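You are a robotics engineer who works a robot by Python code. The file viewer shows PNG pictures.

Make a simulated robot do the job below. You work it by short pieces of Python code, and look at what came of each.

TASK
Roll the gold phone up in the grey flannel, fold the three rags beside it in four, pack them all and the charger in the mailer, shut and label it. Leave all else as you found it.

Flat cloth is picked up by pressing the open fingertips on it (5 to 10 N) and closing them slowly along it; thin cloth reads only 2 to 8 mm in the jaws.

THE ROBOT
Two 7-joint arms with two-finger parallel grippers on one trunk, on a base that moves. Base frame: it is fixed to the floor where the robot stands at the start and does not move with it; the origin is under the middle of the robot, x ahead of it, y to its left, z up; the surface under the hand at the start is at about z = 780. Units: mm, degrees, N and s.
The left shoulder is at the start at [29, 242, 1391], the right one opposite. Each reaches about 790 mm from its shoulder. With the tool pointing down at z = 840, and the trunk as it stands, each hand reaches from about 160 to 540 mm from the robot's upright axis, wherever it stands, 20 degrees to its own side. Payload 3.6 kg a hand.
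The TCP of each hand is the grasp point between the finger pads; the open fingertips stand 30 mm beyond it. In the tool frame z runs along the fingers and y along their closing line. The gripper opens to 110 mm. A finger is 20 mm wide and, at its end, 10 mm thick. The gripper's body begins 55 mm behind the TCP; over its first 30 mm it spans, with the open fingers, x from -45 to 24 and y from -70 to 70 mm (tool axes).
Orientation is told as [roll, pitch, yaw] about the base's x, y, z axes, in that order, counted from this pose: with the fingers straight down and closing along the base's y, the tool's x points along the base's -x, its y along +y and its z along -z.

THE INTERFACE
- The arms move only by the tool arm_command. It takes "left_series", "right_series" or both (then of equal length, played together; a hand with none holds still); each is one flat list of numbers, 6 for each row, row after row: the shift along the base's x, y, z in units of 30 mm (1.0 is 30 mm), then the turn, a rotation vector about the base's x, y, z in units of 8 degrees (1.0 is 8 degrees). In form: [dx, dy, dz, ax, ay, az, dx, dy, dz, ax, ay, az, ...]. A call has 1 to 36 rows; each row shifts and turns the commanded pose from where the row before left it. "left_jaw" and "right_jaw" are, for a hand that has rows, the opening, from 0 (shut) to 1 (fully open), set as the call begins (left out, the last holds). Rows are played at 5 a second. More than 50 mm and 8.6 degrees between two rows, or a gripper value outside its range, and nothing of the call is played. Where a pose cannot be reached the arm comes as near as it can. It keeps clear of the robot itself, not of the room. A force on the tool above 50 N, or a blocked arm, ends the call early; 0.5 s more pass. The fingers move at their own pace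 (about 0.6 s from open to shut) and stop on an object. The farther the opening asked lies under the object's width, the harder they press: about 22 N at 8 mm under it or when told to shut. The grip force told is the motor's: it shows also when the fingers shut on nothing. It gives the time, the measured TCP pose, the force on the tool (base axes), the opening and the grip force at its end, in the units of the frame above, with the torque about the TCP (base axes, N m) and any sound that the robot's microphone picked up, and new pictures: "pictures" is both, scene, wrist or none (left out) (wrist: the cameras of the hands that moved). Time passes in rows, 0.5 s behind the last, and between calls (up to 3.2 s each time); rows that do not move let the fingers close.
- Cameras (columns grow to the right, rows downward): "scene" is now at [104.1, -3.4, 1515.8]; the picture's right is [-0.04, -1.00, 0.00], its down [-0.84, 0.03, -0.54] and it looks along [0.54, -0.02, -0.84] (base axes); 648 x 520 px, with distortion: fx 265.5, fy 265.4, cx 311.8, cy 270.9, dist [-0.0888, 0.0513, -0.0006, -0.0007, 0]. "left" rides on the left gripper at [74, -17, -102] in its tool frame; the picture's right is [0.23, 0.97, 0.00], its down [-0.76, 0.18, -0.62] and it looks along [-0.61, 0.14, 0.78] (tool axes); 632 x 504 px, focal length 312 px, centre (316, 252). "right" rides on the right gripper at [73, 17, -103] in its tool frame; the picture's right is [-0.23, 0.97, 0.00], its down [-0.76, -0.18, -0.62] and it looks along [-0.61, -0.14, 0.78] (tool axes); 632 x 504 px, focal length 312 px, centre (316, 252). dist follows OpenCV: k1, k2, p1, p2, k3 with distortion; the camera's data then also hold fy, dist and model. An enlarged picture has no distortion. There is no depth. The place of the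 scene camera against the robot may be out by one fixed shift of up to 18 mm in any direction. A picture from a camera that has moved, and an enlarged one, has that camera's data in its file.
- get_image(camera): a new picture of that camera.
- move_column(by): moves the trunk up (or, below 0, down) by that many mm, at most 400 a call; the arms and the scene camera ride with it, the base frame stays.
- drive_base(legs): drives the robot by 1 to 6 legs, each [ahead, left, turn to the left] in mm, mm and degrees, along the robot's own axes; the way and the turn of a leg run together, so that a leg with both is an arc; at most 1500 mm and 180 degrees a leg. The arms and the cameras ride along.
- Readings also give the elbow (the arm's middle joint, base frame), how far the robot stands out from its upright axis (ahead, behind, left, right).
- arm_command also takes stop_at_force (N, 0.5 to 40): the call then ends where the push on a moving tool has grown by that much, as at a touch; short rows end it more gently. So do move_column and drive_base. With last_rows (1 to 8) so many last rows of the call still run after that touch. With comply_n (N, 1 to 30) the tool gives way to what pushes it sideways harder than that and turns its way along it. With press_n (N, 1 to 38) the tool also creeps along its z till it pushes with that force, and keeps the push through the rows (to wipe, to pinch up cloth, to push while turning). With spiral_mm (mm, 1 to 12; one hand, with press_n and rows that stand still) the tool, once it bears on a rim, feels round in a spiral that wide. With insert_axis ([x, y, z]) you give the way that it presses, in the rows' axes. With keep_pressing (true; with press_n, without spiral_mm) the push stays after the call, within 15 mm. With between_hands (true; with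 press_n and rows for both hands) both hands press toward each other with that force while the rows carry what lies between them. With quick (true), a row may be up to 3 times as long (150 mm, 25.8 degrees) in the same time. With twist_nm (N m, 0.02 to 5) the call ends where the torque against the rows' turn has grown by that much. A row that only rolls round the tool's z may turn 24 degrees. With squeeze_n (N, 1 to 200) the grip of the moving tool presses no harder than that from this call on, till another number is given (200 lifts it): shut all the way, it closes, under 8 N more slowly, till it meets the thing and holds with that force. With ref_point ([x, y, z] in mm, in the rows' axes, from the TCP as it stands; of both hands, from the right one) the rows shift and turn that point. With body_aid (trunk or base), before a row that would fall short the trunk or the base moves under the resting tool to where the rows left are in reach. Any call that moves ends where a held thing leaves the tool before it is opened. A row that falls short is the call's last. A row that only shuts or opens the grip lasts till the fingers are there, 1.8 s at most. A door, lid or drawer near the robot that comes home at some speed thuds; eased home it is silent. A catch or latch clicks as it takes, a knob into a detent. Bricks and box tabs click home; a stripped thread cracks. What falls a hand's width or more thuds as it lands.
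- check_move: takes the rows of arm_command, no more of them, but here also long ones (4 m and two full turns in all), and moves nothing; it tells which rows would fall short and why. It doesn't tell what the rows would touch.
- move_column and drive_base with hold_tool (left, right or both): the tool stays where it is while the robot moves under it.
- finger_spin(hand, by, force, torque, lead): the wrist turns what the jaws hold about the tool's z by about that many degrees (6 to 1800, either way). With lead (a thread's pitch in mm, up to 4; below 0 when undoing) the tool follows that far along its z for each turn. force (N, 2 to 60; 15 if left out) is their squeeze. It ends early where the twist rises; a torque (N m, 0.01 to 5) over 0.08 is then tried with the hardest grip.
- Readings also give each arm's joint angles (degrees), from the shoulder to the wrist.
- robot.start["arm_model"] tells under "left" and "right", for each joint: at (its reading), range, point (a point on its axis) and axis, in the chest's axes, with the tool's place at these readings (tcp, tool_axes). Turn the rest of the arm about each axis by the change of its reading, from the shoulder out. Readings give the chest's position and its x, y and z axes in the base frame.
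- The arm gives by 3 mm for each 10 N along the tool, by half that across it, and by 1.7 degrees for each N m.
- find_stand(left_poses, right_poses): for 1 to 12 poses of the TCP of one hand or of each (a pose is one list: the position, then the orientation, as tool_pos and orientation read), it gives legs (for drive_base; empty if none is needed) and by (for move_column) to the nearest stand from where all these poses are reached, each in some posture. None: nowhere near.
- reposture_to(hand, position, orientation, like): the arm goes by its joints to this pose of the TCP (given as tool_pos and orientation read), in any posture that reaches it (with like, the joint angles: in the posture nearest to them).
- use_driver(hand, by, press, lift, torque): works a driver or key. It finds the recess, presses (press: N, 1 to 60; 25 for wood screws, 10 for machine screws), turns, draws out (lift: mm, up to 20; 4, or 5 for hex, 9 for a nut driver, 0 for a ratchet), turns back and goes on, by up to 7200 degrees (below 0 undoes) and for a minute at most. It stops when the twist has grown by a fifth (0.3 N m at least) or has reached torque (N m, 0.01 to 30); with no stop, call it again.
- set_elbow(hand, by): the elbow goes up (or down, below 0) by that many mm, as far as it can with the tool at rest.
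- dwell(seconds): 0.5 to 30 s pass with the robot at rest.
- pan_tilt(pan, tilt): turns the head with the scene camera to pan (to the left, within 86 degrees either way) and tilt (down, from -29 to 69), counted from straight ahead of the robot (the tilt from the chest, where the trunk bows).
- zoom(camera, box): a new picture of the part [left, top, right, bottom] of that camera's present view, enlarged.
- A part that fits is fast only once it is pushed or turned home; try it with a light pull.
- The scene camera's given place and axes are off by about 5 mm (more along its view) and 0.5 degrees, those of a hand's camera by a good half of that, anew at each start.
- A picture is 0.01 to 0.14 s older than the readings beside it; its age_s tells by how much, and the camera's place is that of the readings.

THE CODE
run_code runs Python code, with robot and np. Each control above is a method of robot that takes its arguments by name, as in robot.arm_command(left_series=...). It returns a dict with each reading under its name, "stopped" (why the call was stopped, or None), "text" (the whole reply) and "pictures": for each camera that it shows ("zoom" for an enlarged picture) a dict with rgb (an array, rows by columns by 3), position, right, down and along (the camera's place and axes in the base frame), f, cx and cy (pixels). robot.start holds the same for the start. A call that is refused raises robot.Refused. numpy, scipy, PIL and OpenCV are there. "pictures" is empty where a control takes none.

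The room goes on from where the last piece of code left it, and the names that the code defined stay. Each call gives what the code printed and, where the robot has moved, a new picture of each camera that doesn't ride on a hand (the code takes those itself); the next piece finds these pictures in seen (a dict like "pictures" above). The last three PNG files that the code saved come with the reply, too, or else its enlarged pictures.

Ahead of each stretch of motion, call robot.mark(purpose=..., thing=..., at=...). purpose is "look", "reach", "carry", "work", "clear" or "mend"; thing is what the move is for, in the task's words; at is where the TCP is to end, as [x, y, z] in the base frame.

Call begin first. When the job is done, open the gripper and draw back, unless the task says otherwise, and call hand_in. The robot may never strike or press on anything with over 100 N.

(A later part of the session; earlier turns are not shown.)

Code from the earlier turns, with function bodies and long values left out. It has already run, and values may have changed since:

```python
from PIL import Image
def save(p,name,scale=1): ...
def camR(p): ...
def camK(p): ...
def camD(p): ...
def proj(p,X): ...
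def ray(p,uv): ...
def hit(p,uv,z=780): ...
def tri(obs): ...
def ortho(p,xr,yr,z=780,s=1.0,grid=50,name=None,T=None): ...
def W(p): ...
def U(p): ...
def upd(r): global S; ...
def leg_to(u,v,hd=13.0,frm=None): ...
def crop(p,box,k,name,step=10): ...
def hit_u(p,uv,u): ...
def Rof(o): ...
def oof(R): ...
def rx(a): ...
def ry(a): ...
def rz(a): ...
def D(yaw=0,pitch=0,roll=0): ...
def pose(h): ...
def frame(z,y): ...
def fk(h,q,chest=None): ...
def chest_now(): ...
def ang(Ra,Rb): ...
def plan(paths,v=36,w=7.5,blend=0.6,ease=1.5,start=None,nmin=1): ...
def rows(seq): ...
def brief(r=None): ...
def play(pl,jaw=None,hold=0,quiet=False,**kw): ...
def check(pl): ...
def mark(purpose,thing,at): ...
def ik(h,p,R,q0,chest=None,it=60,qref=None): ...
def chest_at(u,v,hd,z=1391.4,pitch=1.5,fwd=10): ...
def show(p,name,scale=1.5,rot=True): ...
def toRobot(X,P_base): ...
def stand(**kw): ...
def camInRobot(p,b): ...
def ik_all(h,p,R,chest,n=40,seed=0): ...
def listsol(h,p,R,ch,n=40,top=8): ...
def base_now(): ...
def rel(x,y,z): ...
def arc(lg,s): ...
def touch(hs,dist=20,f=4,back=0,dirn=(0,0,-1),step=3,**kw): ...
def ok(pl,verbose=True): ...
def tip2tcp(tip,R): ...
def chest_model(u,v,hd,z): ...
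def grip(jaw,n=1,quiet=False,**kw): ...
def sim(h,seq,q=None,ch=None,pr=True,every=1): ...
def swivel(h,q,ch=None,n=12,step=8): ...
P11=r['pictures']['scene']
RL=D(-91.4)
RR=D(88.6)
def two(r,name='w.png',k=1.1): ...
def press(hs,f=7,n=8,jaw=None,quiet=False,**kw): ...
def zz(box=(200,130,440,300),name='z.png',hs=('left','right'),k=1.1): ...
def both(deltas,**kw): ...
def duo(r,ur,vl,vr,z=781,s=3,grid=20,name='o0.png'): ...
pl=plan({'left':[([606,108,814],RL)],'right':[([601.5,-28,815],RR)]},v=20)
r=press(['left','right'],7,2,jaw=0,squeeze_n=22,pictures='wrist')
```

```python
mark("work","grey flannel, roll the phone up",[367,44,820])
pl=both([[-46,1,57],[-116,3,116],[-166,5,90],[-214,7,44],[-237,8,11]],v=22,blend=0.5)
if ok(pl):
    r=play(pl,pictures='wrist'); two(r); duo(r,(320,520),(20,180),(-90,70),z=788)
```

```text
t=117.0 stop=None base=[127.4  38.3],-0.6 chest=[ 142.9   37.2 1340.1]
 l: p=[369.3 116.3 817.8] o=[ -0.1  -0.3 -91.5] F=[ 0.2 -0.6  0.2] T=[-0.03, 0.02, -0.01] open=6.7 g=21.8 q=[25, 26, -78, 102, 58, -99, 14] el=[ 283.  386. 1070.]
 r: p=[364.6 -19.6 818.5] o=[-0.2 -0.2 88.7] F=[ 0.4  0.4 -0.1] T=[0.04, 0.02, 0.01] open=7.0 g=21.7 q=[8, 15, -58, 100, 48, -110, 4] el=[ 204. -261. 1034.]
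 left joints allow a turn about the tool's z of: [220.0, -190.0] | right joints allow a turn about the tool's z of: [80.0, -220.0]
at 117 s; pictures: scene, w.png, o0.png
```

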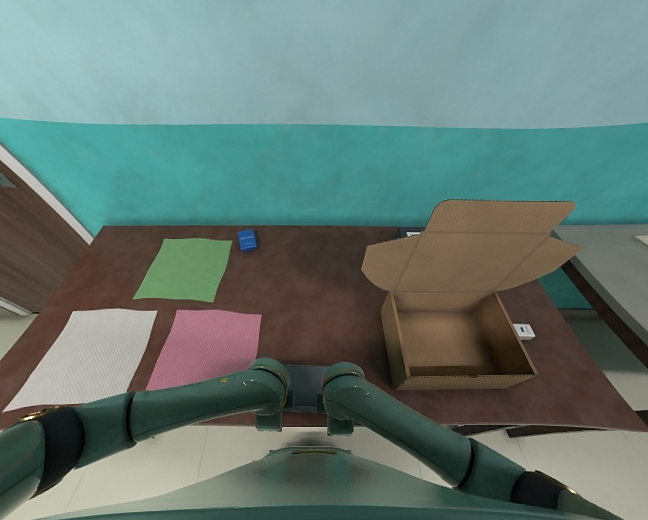

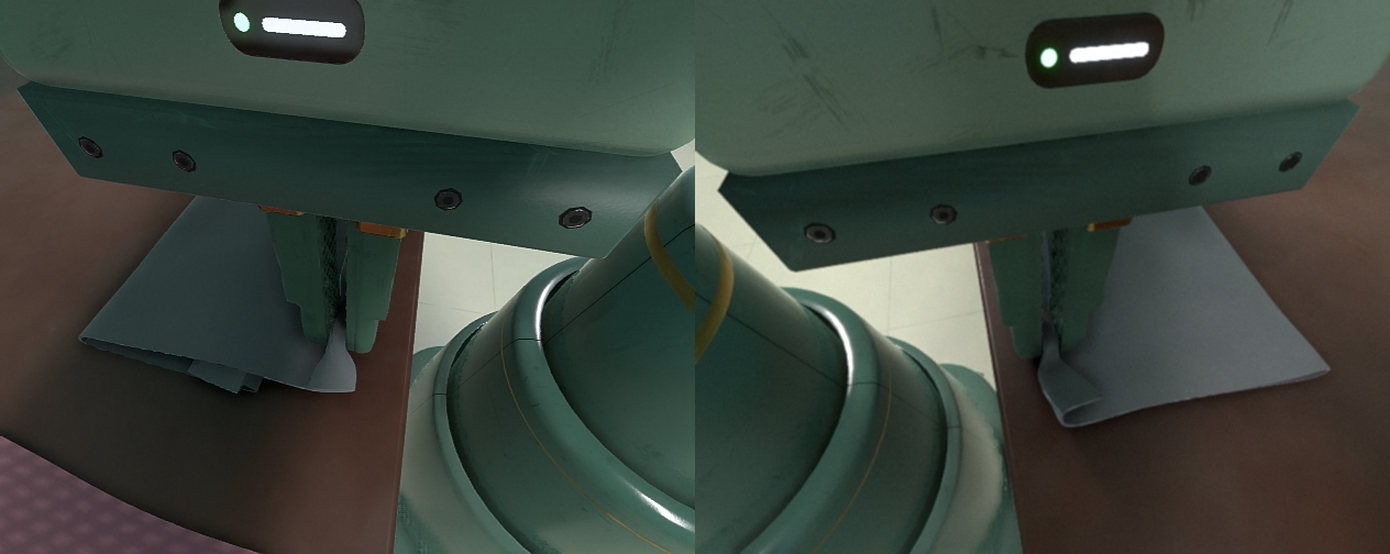

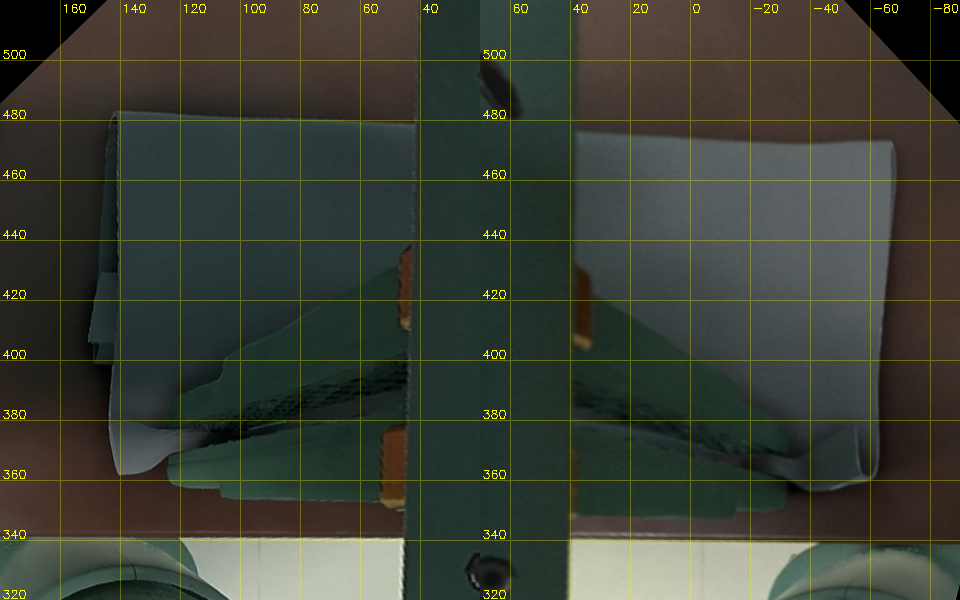

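```python
mark("clear","grey flannel's far hem",[340,44,820])
r=play(both([[-28,0,0]],v=9),jaw={'left':30,'right':30},quiet=True)
mark("reach","gold phone in the flannel",[437,40,812])
RB=D(87.3)
pl=plan({'left':[([345,130,850],None),([400,300,900],RL)],'right':[([342,-18,850],None),([432,36,862],RB)]},v=30)
if ok(pl):
    r=play(pl,pictures='both')
    ortho(r['pictures']['right'],(310,530),(-90,180),z=788,s=3.5,grid=20,T=W,name='o0.png')
    z=robot.zoom(camera='scene',box=[240,340,380,440])['pictures']['zoom']; save(z,'z0.png',1.2)
```

```text
t=120.7 stop=None base=[127.4  38.3],-0.6 chest=[ 143.    37.3 1340.1]
 l: p=[400.4 299.8 899.9] o=[  0.2   0.  -91.2] F=[ 0.2 -0.3  0.3] T=[0.03, 0.03, 0.02] open=29.6 g=0.1 q=[27, 60, -68, 122, 71, -91, -2] el=[ 253.  534. 1180.]
 r: p=[431.7  36.5 862.5] o=[-0.1 -0.1 87.7] F=[-0.1 -0.2 -0.3] T=[0.03, -0.02, 0.01] open=30.0 g=0.0 q=[17, 2, -53, 91, 54, -121, 7] el=[ 254. -192. 1041.]
 left joints allow a turn about the tool's z of: [170.0, -180.0] | right joints allow a turn about the tool's z of: [30.0, -200.0]
at 121 s; pictures: scene, o0.png, z0.png
```

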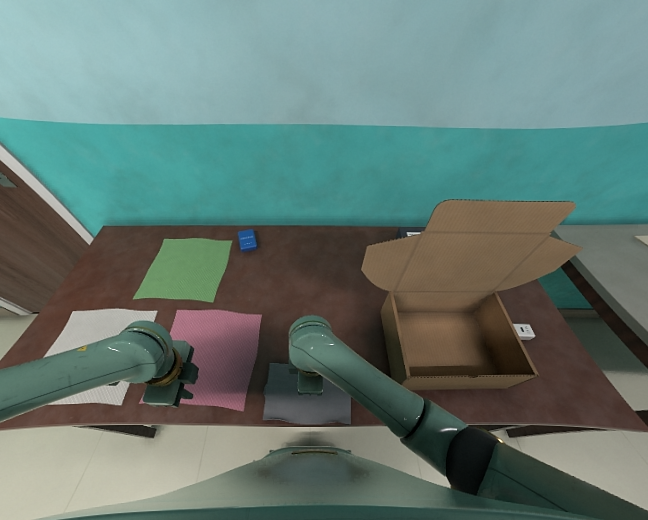

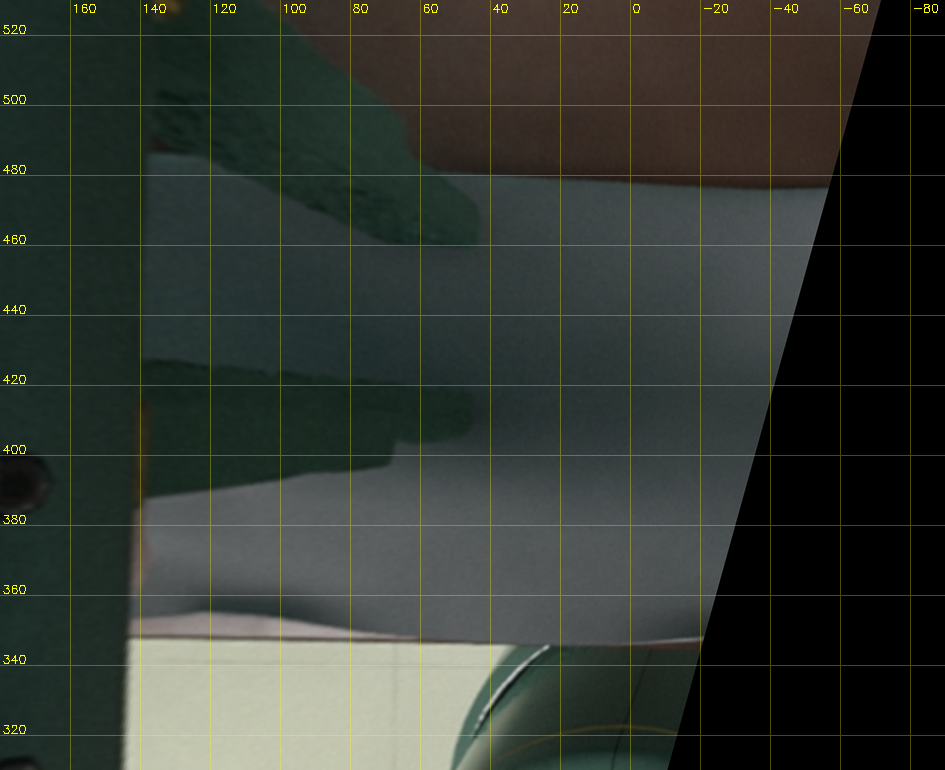

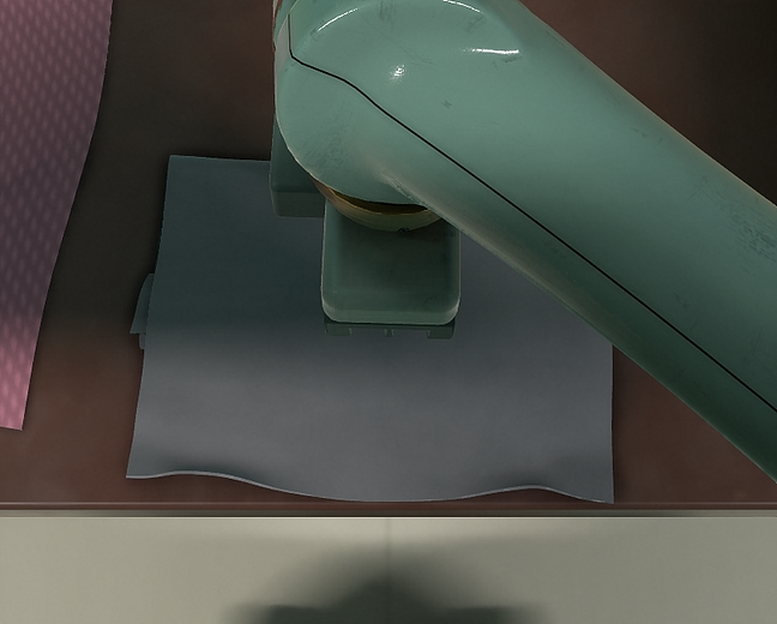

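```python
RB=D(86.9)
r=play(plan({'right':[([441,42,846],RB),([441,43,821],RB)]},v=[12,16]),jaw={'right':98},quiet=True)
r=touch('right',14,3,back=0.5,step=2.5)
r=grip({'right':55},squeeze_n=22,pictures='wrist'); show(r['pictures']['right'],'r.png',1.4)
```

```text
t=124.0 stop=stopped in row 7 (right hand): the force on the tool changed by as much as was asked; the commanded pose now lies on the row's line, as far along as the tool got base=[127.4  38.3],-0.6 chest=[ 142.8   37.3 1340.1]
 l: p=[400.  299.6 899.7] o=[  0.3   0.  -91.2] F=[ 0.2 -0.3  0.2] T=[0.03, 0.04, 0.01] open=29.6 g=0.0 q=[27, 60, -68, 122, 71, -91, -2] el=[ 253.  533. 1179.]
 r: p=[441.9  43.4 810.6] o=[ 0.2  0.  86.6] F=[ 0.1 -0.4  1.2] T=[0.03, 0.08, 0.03] open=98.0 g=0.1 q=[20, 0, -57, 77, 48, -105, 0] el=[ 268. -183. 1046.]
 right joints allow a turn about the tool's z of: [40.0, -190.0] | stopped in row 7 (right hand): the force on the tool changed by as much as was asked; the commanded pose now lies on the row's line, as far along as the tool got
t=124.6 stop=None base=[127.4  38.3],-0.6 chest=[ 142.8   37.4 1340.1]
 l: p=[400.2 299.7 899.7] o=[  0.3   0.  -91.2] F=[ 0.2 -0.4  0.1] T=[0.04, 0.04, 0.01] open=29.6 g=0.1 q=[27, 60, -68, 122, 71, -91, -2] el=[ 253.  533. 1179.]
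 r: p=[441.6  43.3 810.6] o=[ 0.5  0.  86.6] F=[-0.5 -0.7  1.2] T=[0.04, 0.08, 0.03] open=75.1 g=22.3 q=[20, 0, -56, 77, 48, -105, 0] el=[ 268. -183. 1046.]
 left_mean force: [0.34, -0.14, 0.15] | right_mean force: [-0.4, -0.14, 1.28] | right joints allow a turn about the tool's z of: [40.0, -190.0]
at 125 s; pictures: scene, r.png
```

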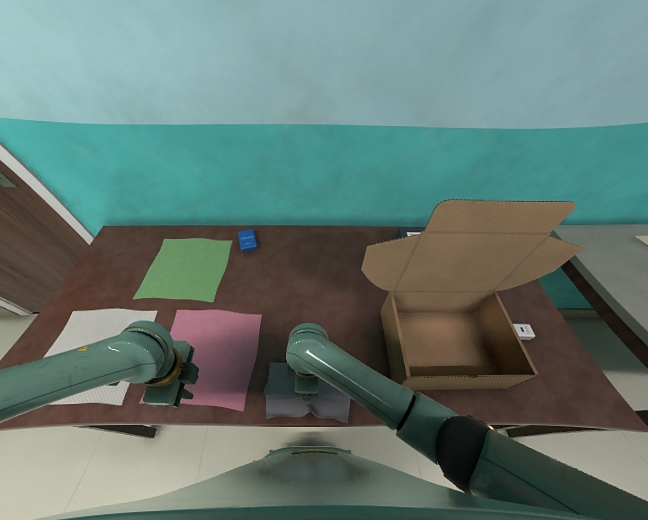

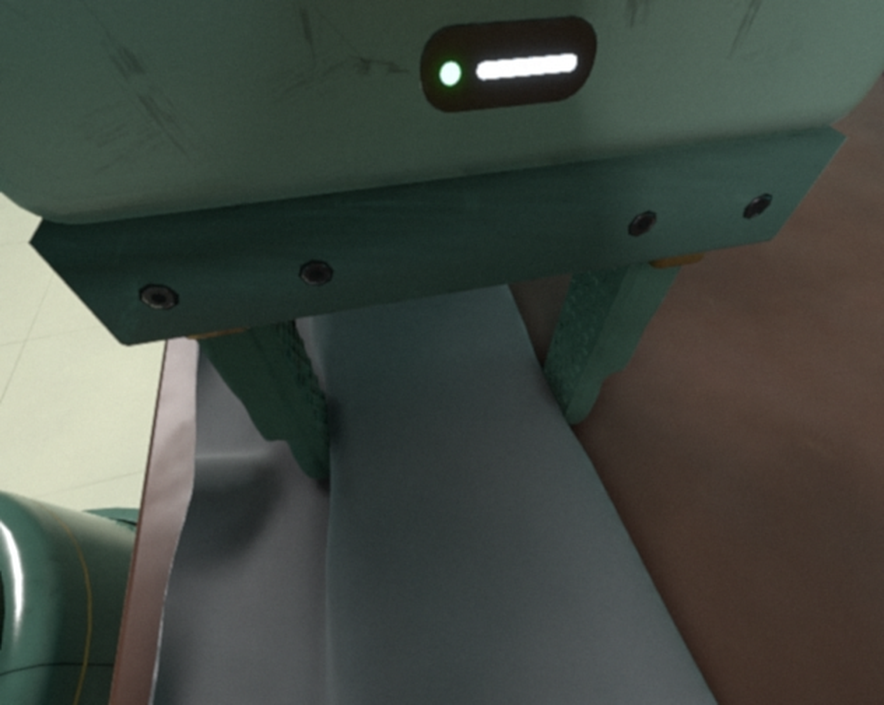

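```python
mark("work","gold phone in the flannel, roll it onto the tail",[450,43,812])
pl=plan({'right':[[448,43,840],[520,43,866]]},v=[12,22])
if ok(pl):
    r=play(pl,pictures='wrist',hold=1); show(r['pictures']['right'],'r.png',1.2)
    L=robot.get_image(camera='left')['pictures']['left']; show(L,'l.png',1.2)
    z=robot.zoom(camera='scene',box=[250,310,380,410])['pictures']['zoom']; save(z,'z0.png',1.2)
```

```text
t=126.5 stop=None base=[127.4  38.3],-0.6 chest=[ 143.    37.4 1340.1]
 l: p=[400.3 299.6 899.7] o=[  0.2   0.  -91.2] F=[ 0.2 -0.3  0.1] T=[0.03, 0.03, 0.01] open=29.6 g=0.2 q=[27, 60, -68, 122, 71, -91, -2] el=[ 253.  533. 1179.]
 r: p=[520.2  43.  865.8] o=[ 0.1  0.  86.7] F=[-0.  -0.1 -2.3] T=[-0.0, -0.01, 0.01] open=74.7 g=21.9 q=[30, -4, -50, 72, 55, -113, -2] el=[ 318. -164. 1072.]
 right joints allow a turn about the tool's z of: [40.0, -180.0]
at 127 s; pictures: scene, r.png, l.png, z0.png
```

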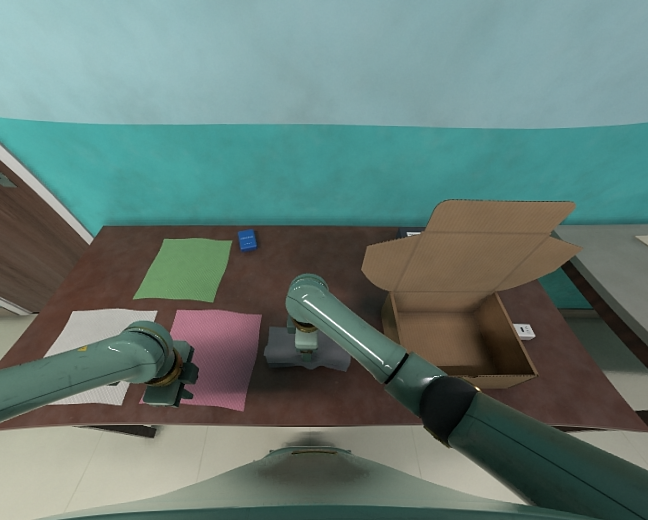

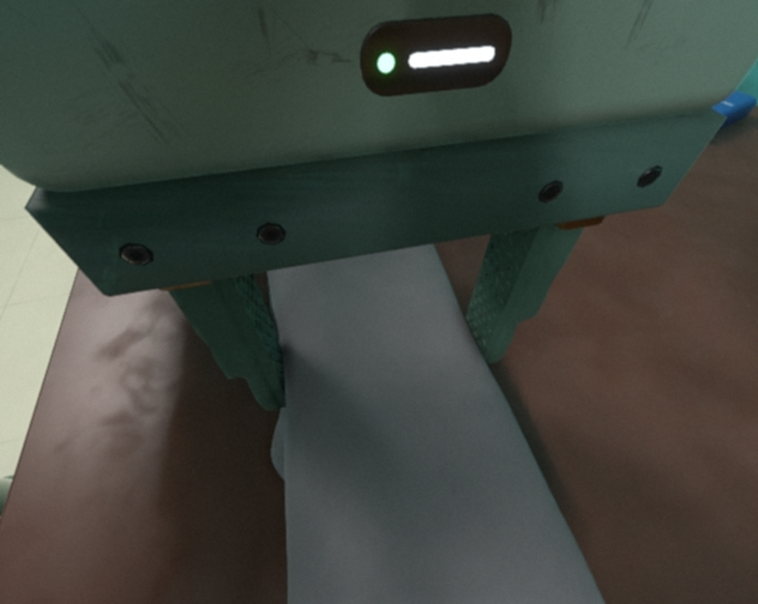

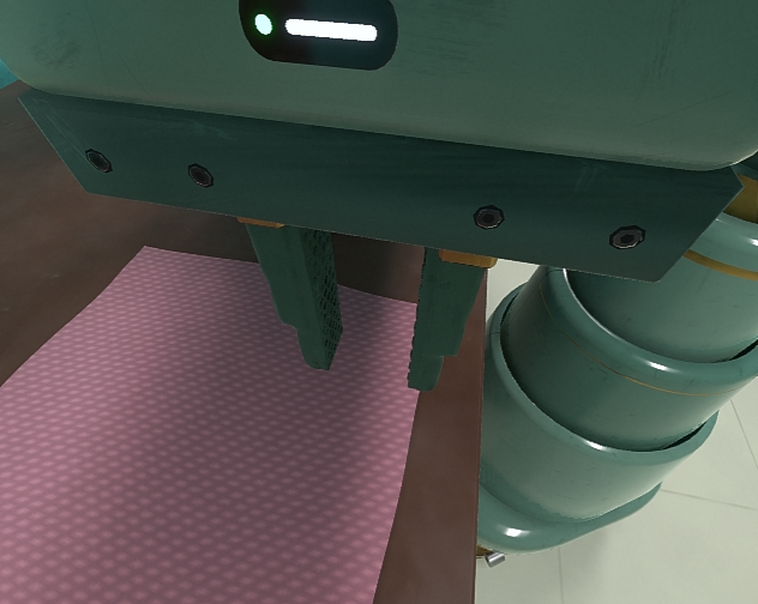

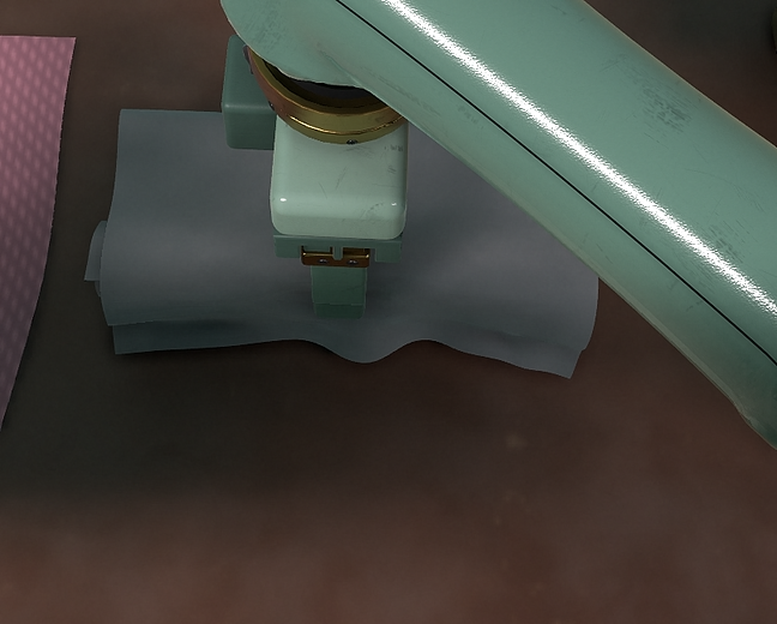

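```python
pl=plan({'right':[[505,43,851],[452,43,823],[438,43,818]]},v=14,blend=0.4)
r=play(pl,quiet=True)
r=touch('right',10,3,back=0,step=2)
mark("clear","gold phone rolled in the flannel",[438,43,860])
r=grip({'right':90},quiet=True)
r=play(plan({'right':[[438,43,845],[445,100,880]]},v=25),pictures='both')
z=robot.zoom(camera='scene',box=[250,330,380,430])['pictures']['zoom']; save(z,'z0.png',1.2)
show(r['pictures']['right'],'r.png',1.2)
```

```text
t=130.4 stop=stopped in row 2 (right hand): the force on the tool changed by as much as was asked; the commanded pose now lies on the row's line, as far along as the tool got base=[127.4  38.3],-0.6 chest=[ 143.    37.4 1340.1]
 l: p=[400.2 299.5 899.7] o=[  0.2   0.  -91.2] F=[ 0.1 -0.2  0. ] T=[0.03, 0.02, 0.01] open=29.6 g=0.0 q=[27, 60, -68, 122, 71, -91, -2] el=[ 253.  533. 1179.]
 r: p=[438.1  43.5 817.7] o=[ 0.1  0.  86.7] F=[ 0.3 -0.1 -1.6] T=[0.01, 0.05, 0.02] open=74.7 g=21.9 q=[19, 0, -56, 80, 48, -107, 1] el=[ 262. -185. 1044.]
 right joints allow a turn about the tool's z of: [40.0, -190.0] | stopped in row 2 (right hand): the force on the tool changed by as much as was asked; the commanded pose now lies on the row's line, as far along as the tool got
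t=132.7 stop=None base=[127.4  38.3],-0.6 chest=[ 142.8   37.4 1340.4]
 l: p=[400.1 299.6 899.7] o=[  0.3   0.  -91.2] F=[ 0.5 -0.2  0.2] T=[0.02, 0.06, 0.0] open=29.6 g=0.2 q=[27, 60, -68, 122, 71, -91, -2] el=[ 253.  533. 1179.]
 r: p=[444.5 100.3 880.3] o=[ 0.1  0.  86.7] F=[ 0.1 -0.1 -0.3] T=[0.03, 0.02, 0.01] open=89.9 g=0.1 q=[24, -7, -58, 80, 56, -121, 13] el=[ 288. -143. 1060.]
 right joints allow a turn about the tool's z of: [0.0, -200.0]
at 133 s; pictures: scene, z0.png, r.png
```

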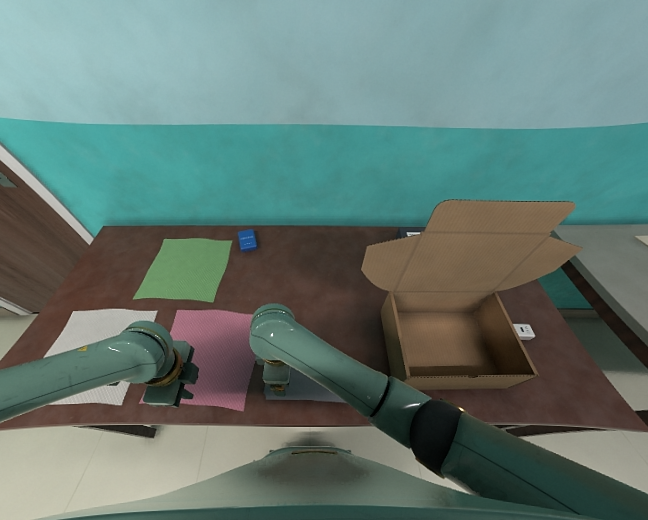

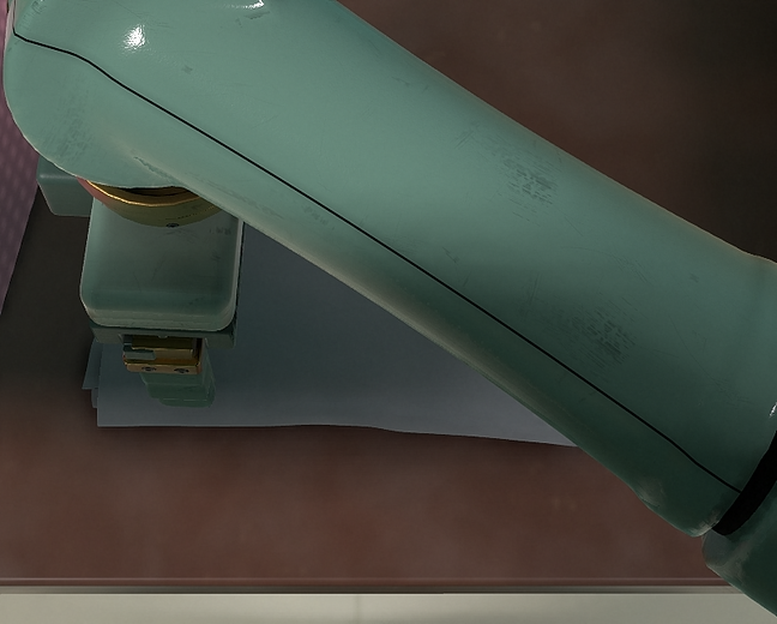

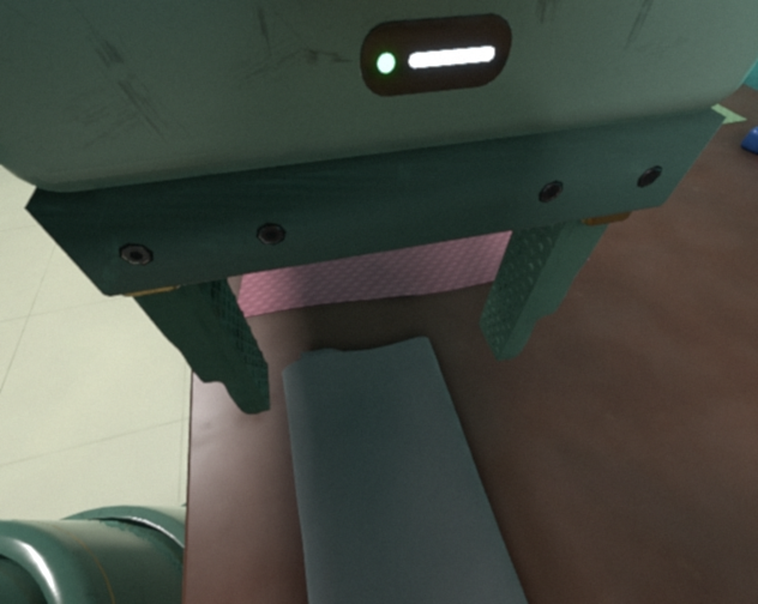

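```python
ortho(P11,(330,1000),(130,800),s=1.5,grid=50,name='o1.png',T=W)
mark("reach","pink rag",[510,322,812])
r=upd(robot.drive_base(legs=[leg_to(150,325,13)])); brief(r)
P12=r['pictures']['scene']
ortho(P12,(330,1000),(-100,800),s=1.4,grid=50,name='o0.png',T=W)
```

```text
t=136.0 stop=None base=[148.  315.6],0.5 chest=[ 164.7  322.3 1340.8]
 l: p=[417.1 589.4 899.6] o=[  0.3   0.  -90.1] F=[0.4 0.1 0.1] T=[-0.03, 0.06, 0.0] open=29.6 g=0.0 q=[27, 60, -68, 122, 71, -91, -2] el=[ 266.  819. 1180.]
 r: p=[465.3 390.5 880.1] o=[ 0.1  0.  87.8] F=[ 0.2  0.1 -0.2] T=[-0.01, 0.03, 0.0] open=89.9 g=0.1 q=[28, -5, -64, 80, 61, -118, 17] el=[ 332.  133. 1068.]
at 136 s; pictures: scene, o1.png, o0.png
```

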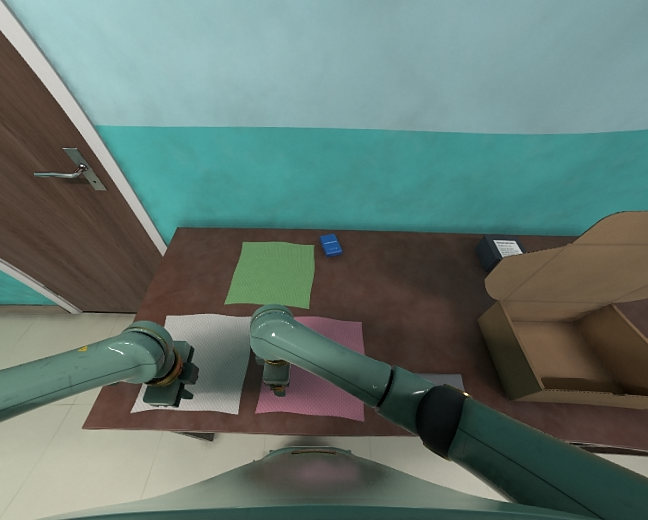

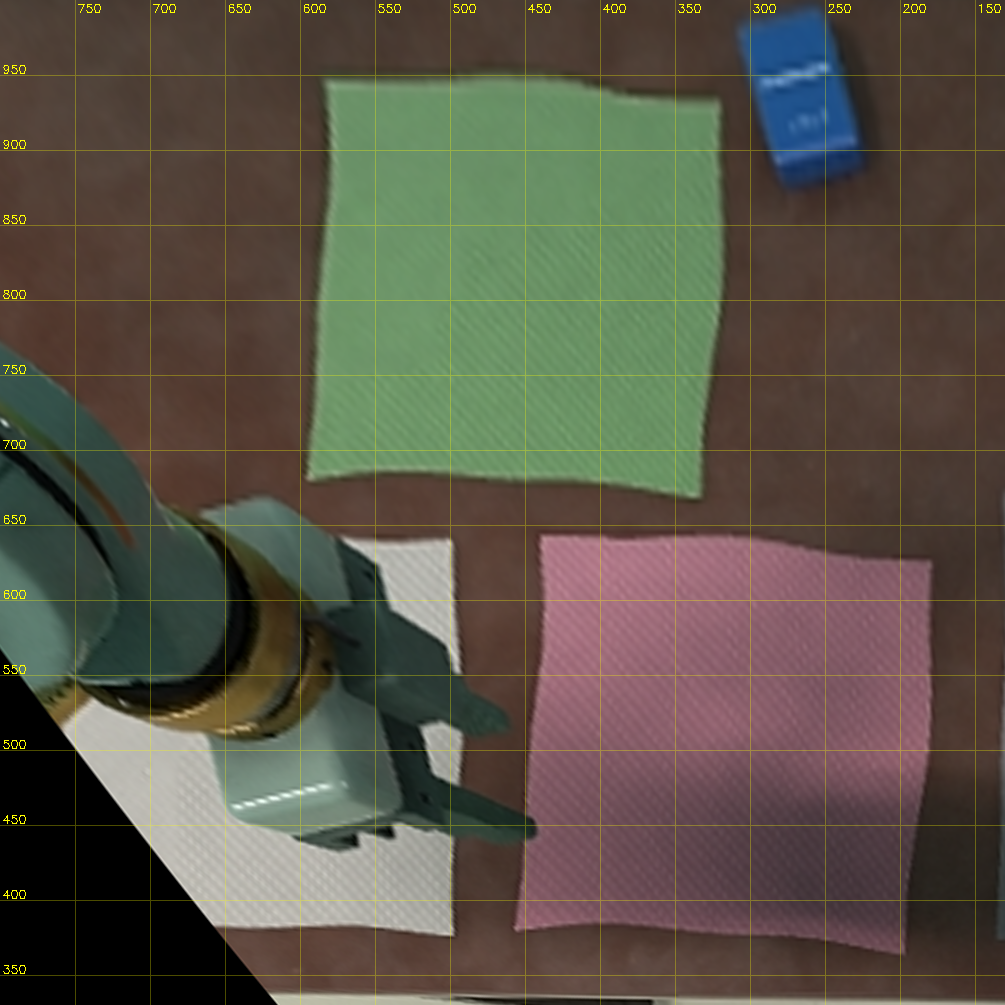

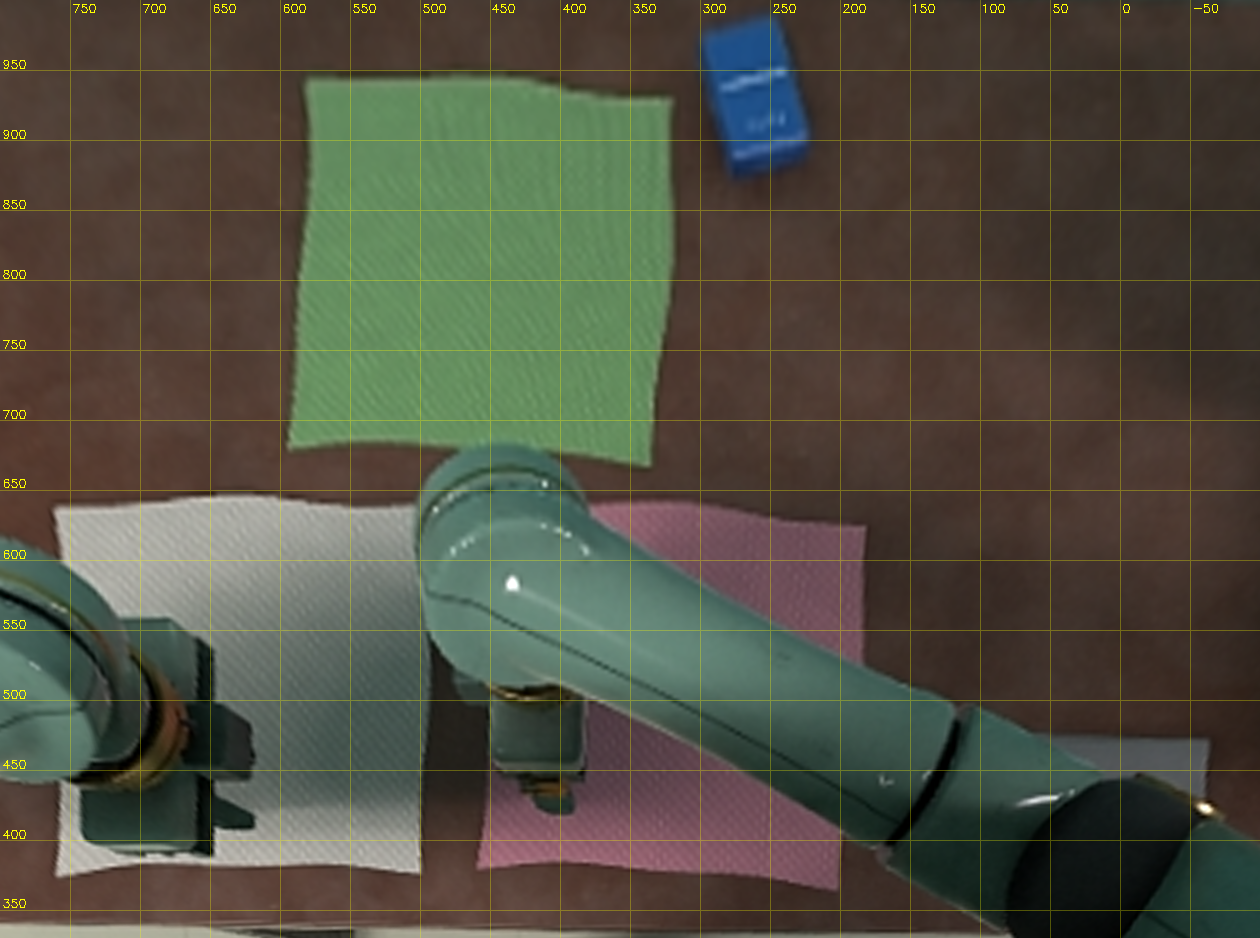

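```python
def pair(c,half,phi,z):
    "left and right poses for two hands facing each other; phi turns the pair about the vertical"
    d=rz(phi)@[0,half,0]; c=np.array([c[0],c[1],z],float)
    return (c+d,D(phi-90)),(c-d,D(phi+90))
def pplan(wps,**kw):
    P=[pair(*w) for w in wps]; return plan({'left':[p[0] for p in P],'right':[p[1] for p in P]},**kw)
pl=pplan([((510,312),118,-3.7,865)])
mark("reach","pink rag",[510,312,812])
if ok(pl):
    r=play(pl,jaw={'left':36,'right':36},pictures='wrist')
    duo(r,(350,680),(340,500),(130,290),s=3)
```

```text
t=138.2 stop=None base=[147.9 315.3],0.5 chest=[ 164.6  321.1 1340.7]
 l: p=[517.9 428.6 864.8] o=[ -0.1  -0.1 -93.6] F=[ 0.3 -0.2  0. ] T=[0.01, 0.03, 0.01] open=35.5 g=0.0 q=[39, 24, -72, 92, 74, -101, -1] el=[ 365.  668. 1108.]
 r: p=[502.  193.2 865.2] o=[-0.1 -0.3 86.4] F=[-0.1 -0.2 -0.2] T=[0.03, -0.01, 0.0] open=35.5 g=0.1 q=[24, 24, -54, 98, 68, -111, 2] el=[ 312.  -26. 1074.]
 left joints allow a turn about the tool's z of: [170.0, -200.0] | right joints allow a turn about the tool's z of: [170.0, -180.0]
at 138 s; pictures: scene, o0.png
```

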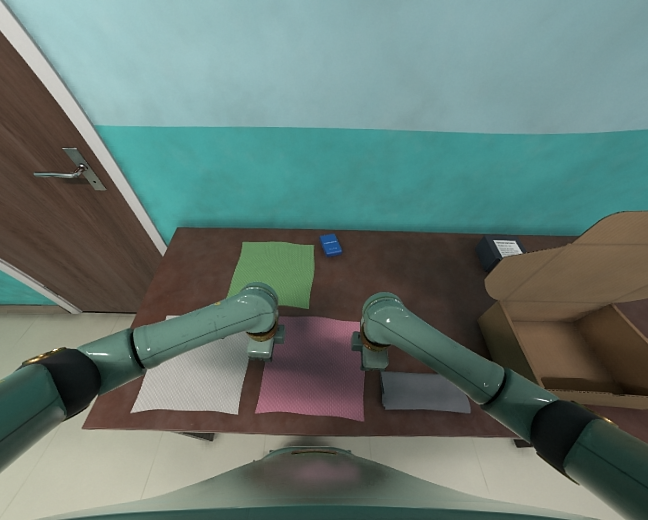

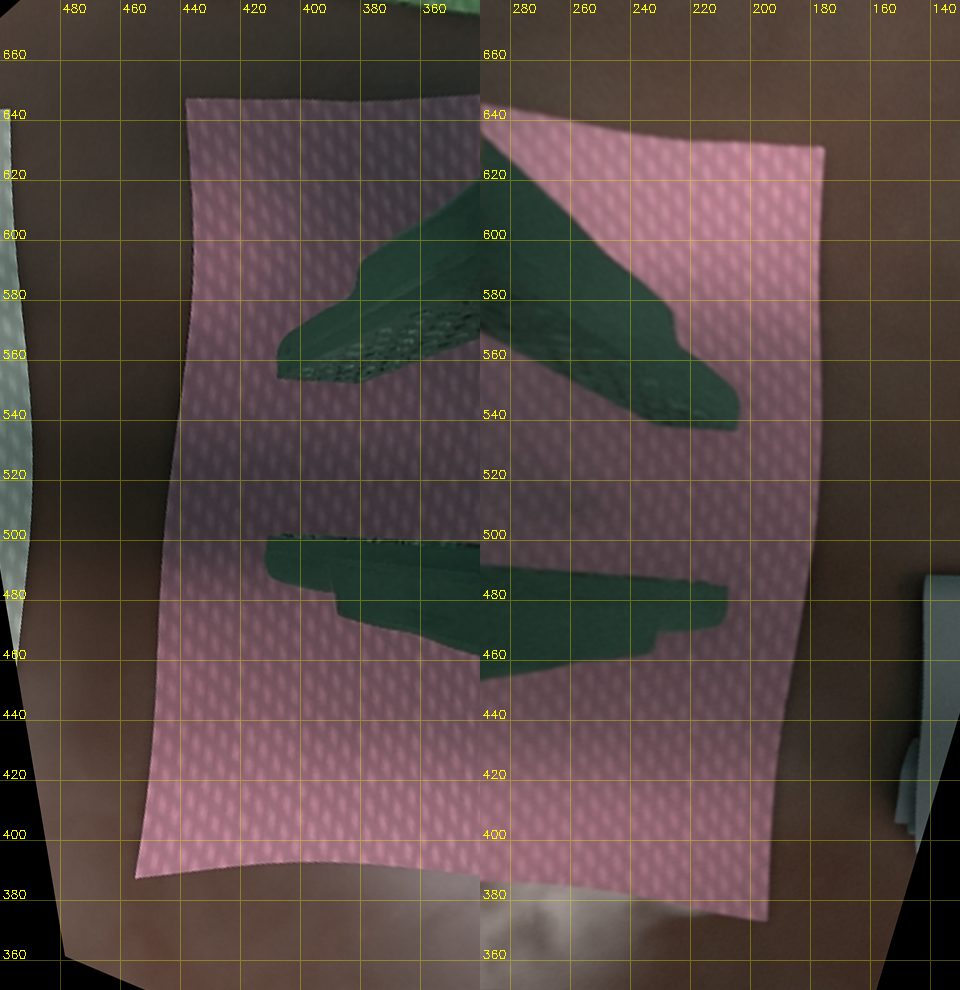

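```python
def pinch(pL,pR,phi,z0=815,f=7):
    pl=plan({'left':[([*pL,z0],D(phi-90))],'right':[([*pR,z0+1],D(phi+90))]},v=22)
    if not ok(pl): return None
    play(pl,quiet=True); press(['left','right'],f,4,quiet=True)
    return press(['left','right'],f,2,jaw=0,squeeze_n=22,pictures='wrist')
def pairnow():
    a,b=pose('left')[0],pose('right')[0]; d=a-b
    return (a+b)/2,np.hypot(d[0],d[1])/2,np.degrees(np.arctan2(-d[0],d[1]))
r=pinch((516,429.5),(502.5,193),-3.3); zz((170,70,470,310),'z0.png')
c,hf,ph=pairnow(); print(c,hf,ph)
up=pplan([((520,320),hf+.5,2,860),((590,376),hf+1,35,938)],v=26,w=5)
dn=pplan([((520,320),hf+.5,2,860),((590,376),hf+1,35,938),((570,362),hf+1,35,928),((457,283),hf+1,35,817)],v=26,w=5); print(check(dn))
```

```text
t=145.9 stop=None base=[147.9 315.3],0.5 chest=[ 164.1  321.  1340.8]
 l: p=[515.1 429.6 809.8] o=[  0.2  -0.1 -93.4] F=[-0.4 -0.9  6.5] T=[0.03, 0.04, 0.01] open=2.6 g=22.4 q=[36, 21, -73, 81, 66, -90, -9] el=[ 353.  651. 1093.]
 r: p=[503.  193.7 811.8] o=[ 0.2  0.4 86.4] F=[-0.2  0.   8.1] T=[0.04, -0.04, 0.01] open=4.1 g=2.7 q=[24, 21, -56, 86, 60, -99, -6] el=[ 310.  -10. 1067.]
 left_mean force: [-0.29, -0.85, 7.72] | right_mean force: [-0.84, -0.95, 6.49] | left joints allow a turn about the tool's z of: [170.0, -210.0] | right joints allow a turn about the tool's z of: [160.0, -180.0]
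[509.1 311.7 810.8] 118.11032977686584 -2.9554884886790385
every row is in reach
at 146 s; pictures: scene, z0.png
```

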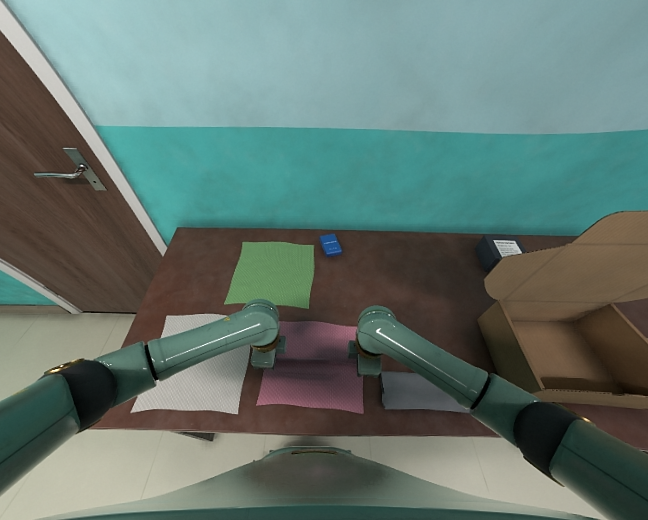

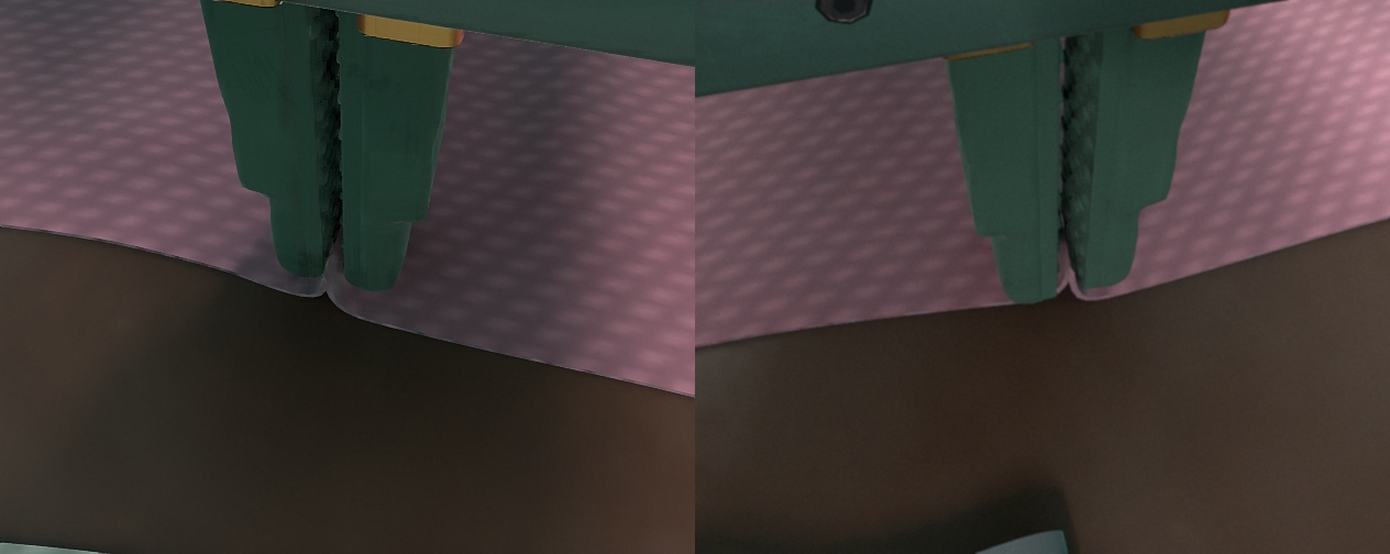

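```python
mark("work","pink rag, first fold",[457,283,817])
r=play(up,jaw={'left':0,'right':0},pictures='both'); two(r)
z=robot.zoom(camera='scene',box=[220,260,400,400])['pictures']['zoom']; save(z,'z0.png',1.2)
```

```text
t=148.7 stop=None base=[147.9 315.3],0.5 chest=[ 165.1  321.1 1340.9]
 l: p=[522.5 473.9 935.7] o=[ -0.3   0.3 -55. ] F=[ 0.3 -0.5  0.1] T=[0.01, 0.01, -0.03] open=2.2 g=22.3 q=[42, 34, -66, 105, 86, -113, 43] el=[ 364.  714. 1135.]
 r: p=[658.6 277.6 935.2] o=[ -0.2   0.1 125.1] F=[-0.3  0.2 -0.4] T=[0.01, 0.01, -0.02] open=2.6 g=22.0 q=[52, 2, -56, 58, 75, -109, -47] el=[ 435.   94. 1150.]
 left joints allow a turn about the tool's z of: [210.0, -130.0] | right joints allow a turn about the tool's z of: [230.0, -120.0]
at 149 s; pictures: scene, w.png, z0.png
```

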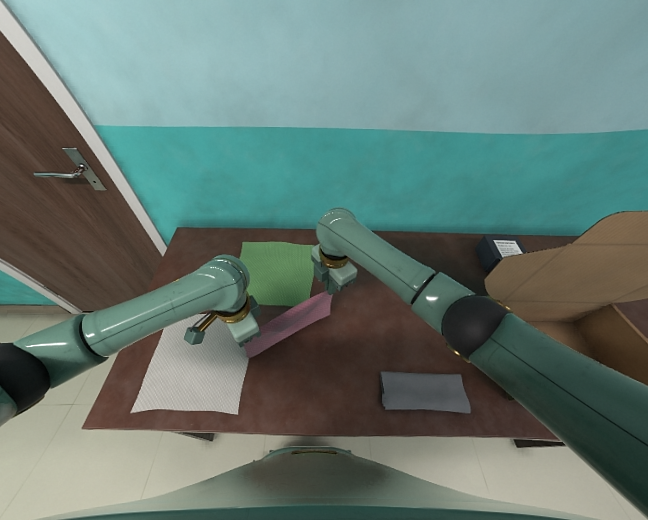

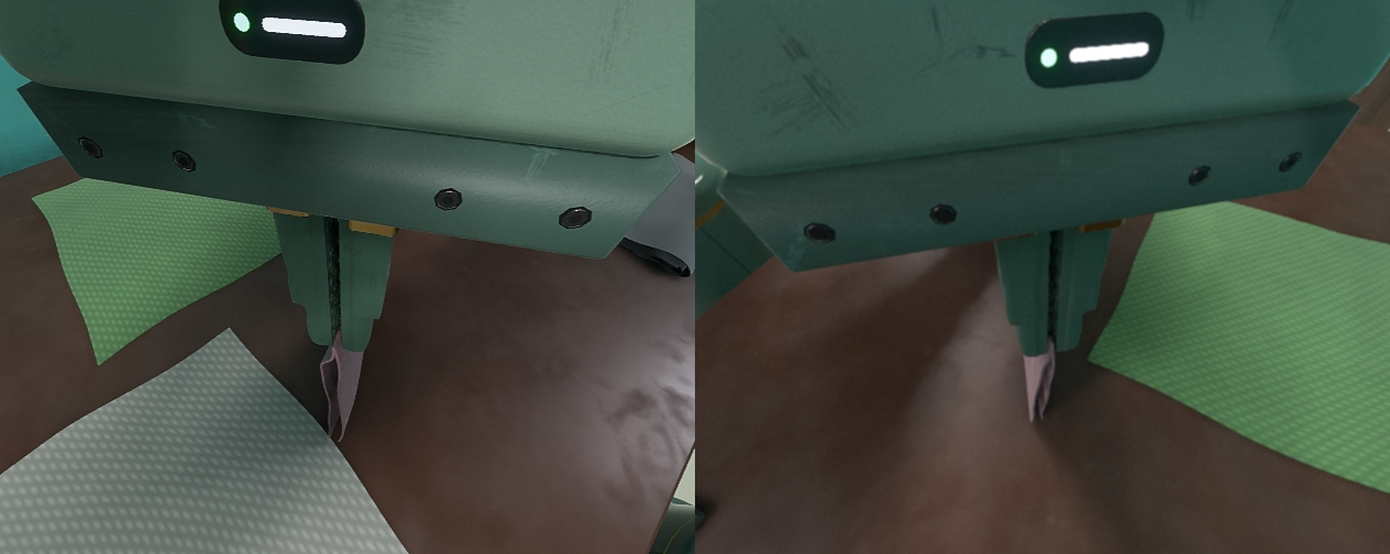

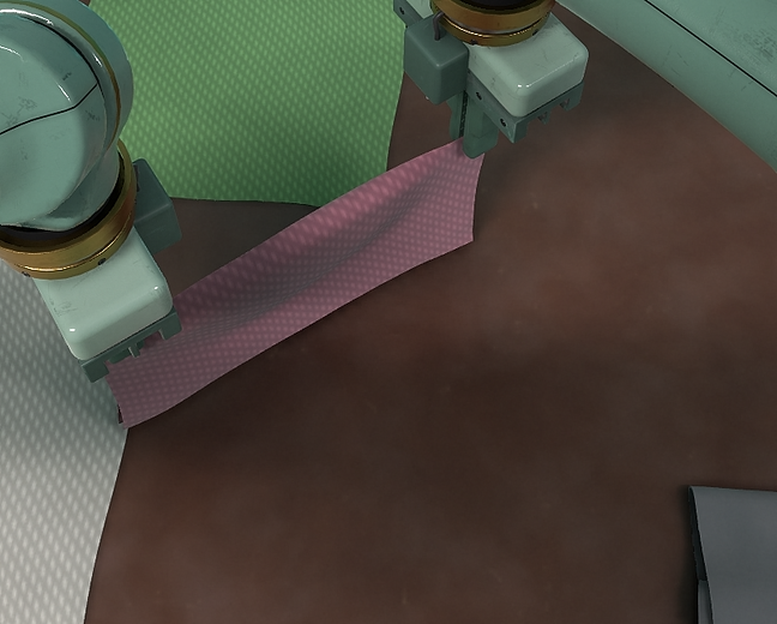

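```python
def evec(phi): return rz(phi)@[1.,0,0]
dn=pplan([((570,362),hf+1,35,927),((457,283),hf+1,35,817)],v=22,w=5)
if ok(dn):
    r=play(dn,quiet=True)
    mark("clear","pink rag",[440,271,850])
    c=np.array([457,283,0])-22*evec(35)
    r=play(pplan([(c,hf+1,35,817),(c-6*evec(35),hf+1,35,850)],v=[9,20]),jaw={'left':30,'right':30},pictures='both'); two(r)
    ortho(r['pictures']['scene'],(330,700),(120,520),s=2.4,grid=20,name='o0.png',T=W)
```

```text
t=154.3 stop=None base=[147.9 315.3],0.5 chest=[ 164.9  320.9 1341. ]
 l: p=[366.5 364.5 849.7] o=[  0.1  -0.2 -54.8] F=[ 0.3 -0.1  0.1] T=[0.02, 0.04, -0.01] open=30.3 g=0.1 q=[24, 20, -79, 107, 61, -111, 60] el=[ 296.  645. 1060.]
 r: p=[502.1 169.2 849.3] o=[  0.   -0.1 125. ] F=[-0.1  0.1  0. ] T=[-0.02, 0.0, 0.02] open=29.6 g=0.1 q=[27, 29, -60, 96, 68, -102, -39] el=[ 320.  -50. 1088.]
 left joints allow a turn about the tool's z of: [260.0, -150.0] | right joints allow a turn about the tool's z of: [220.0, -140.0]
at 154 s; pictures: scene, w.png, o0.png
```

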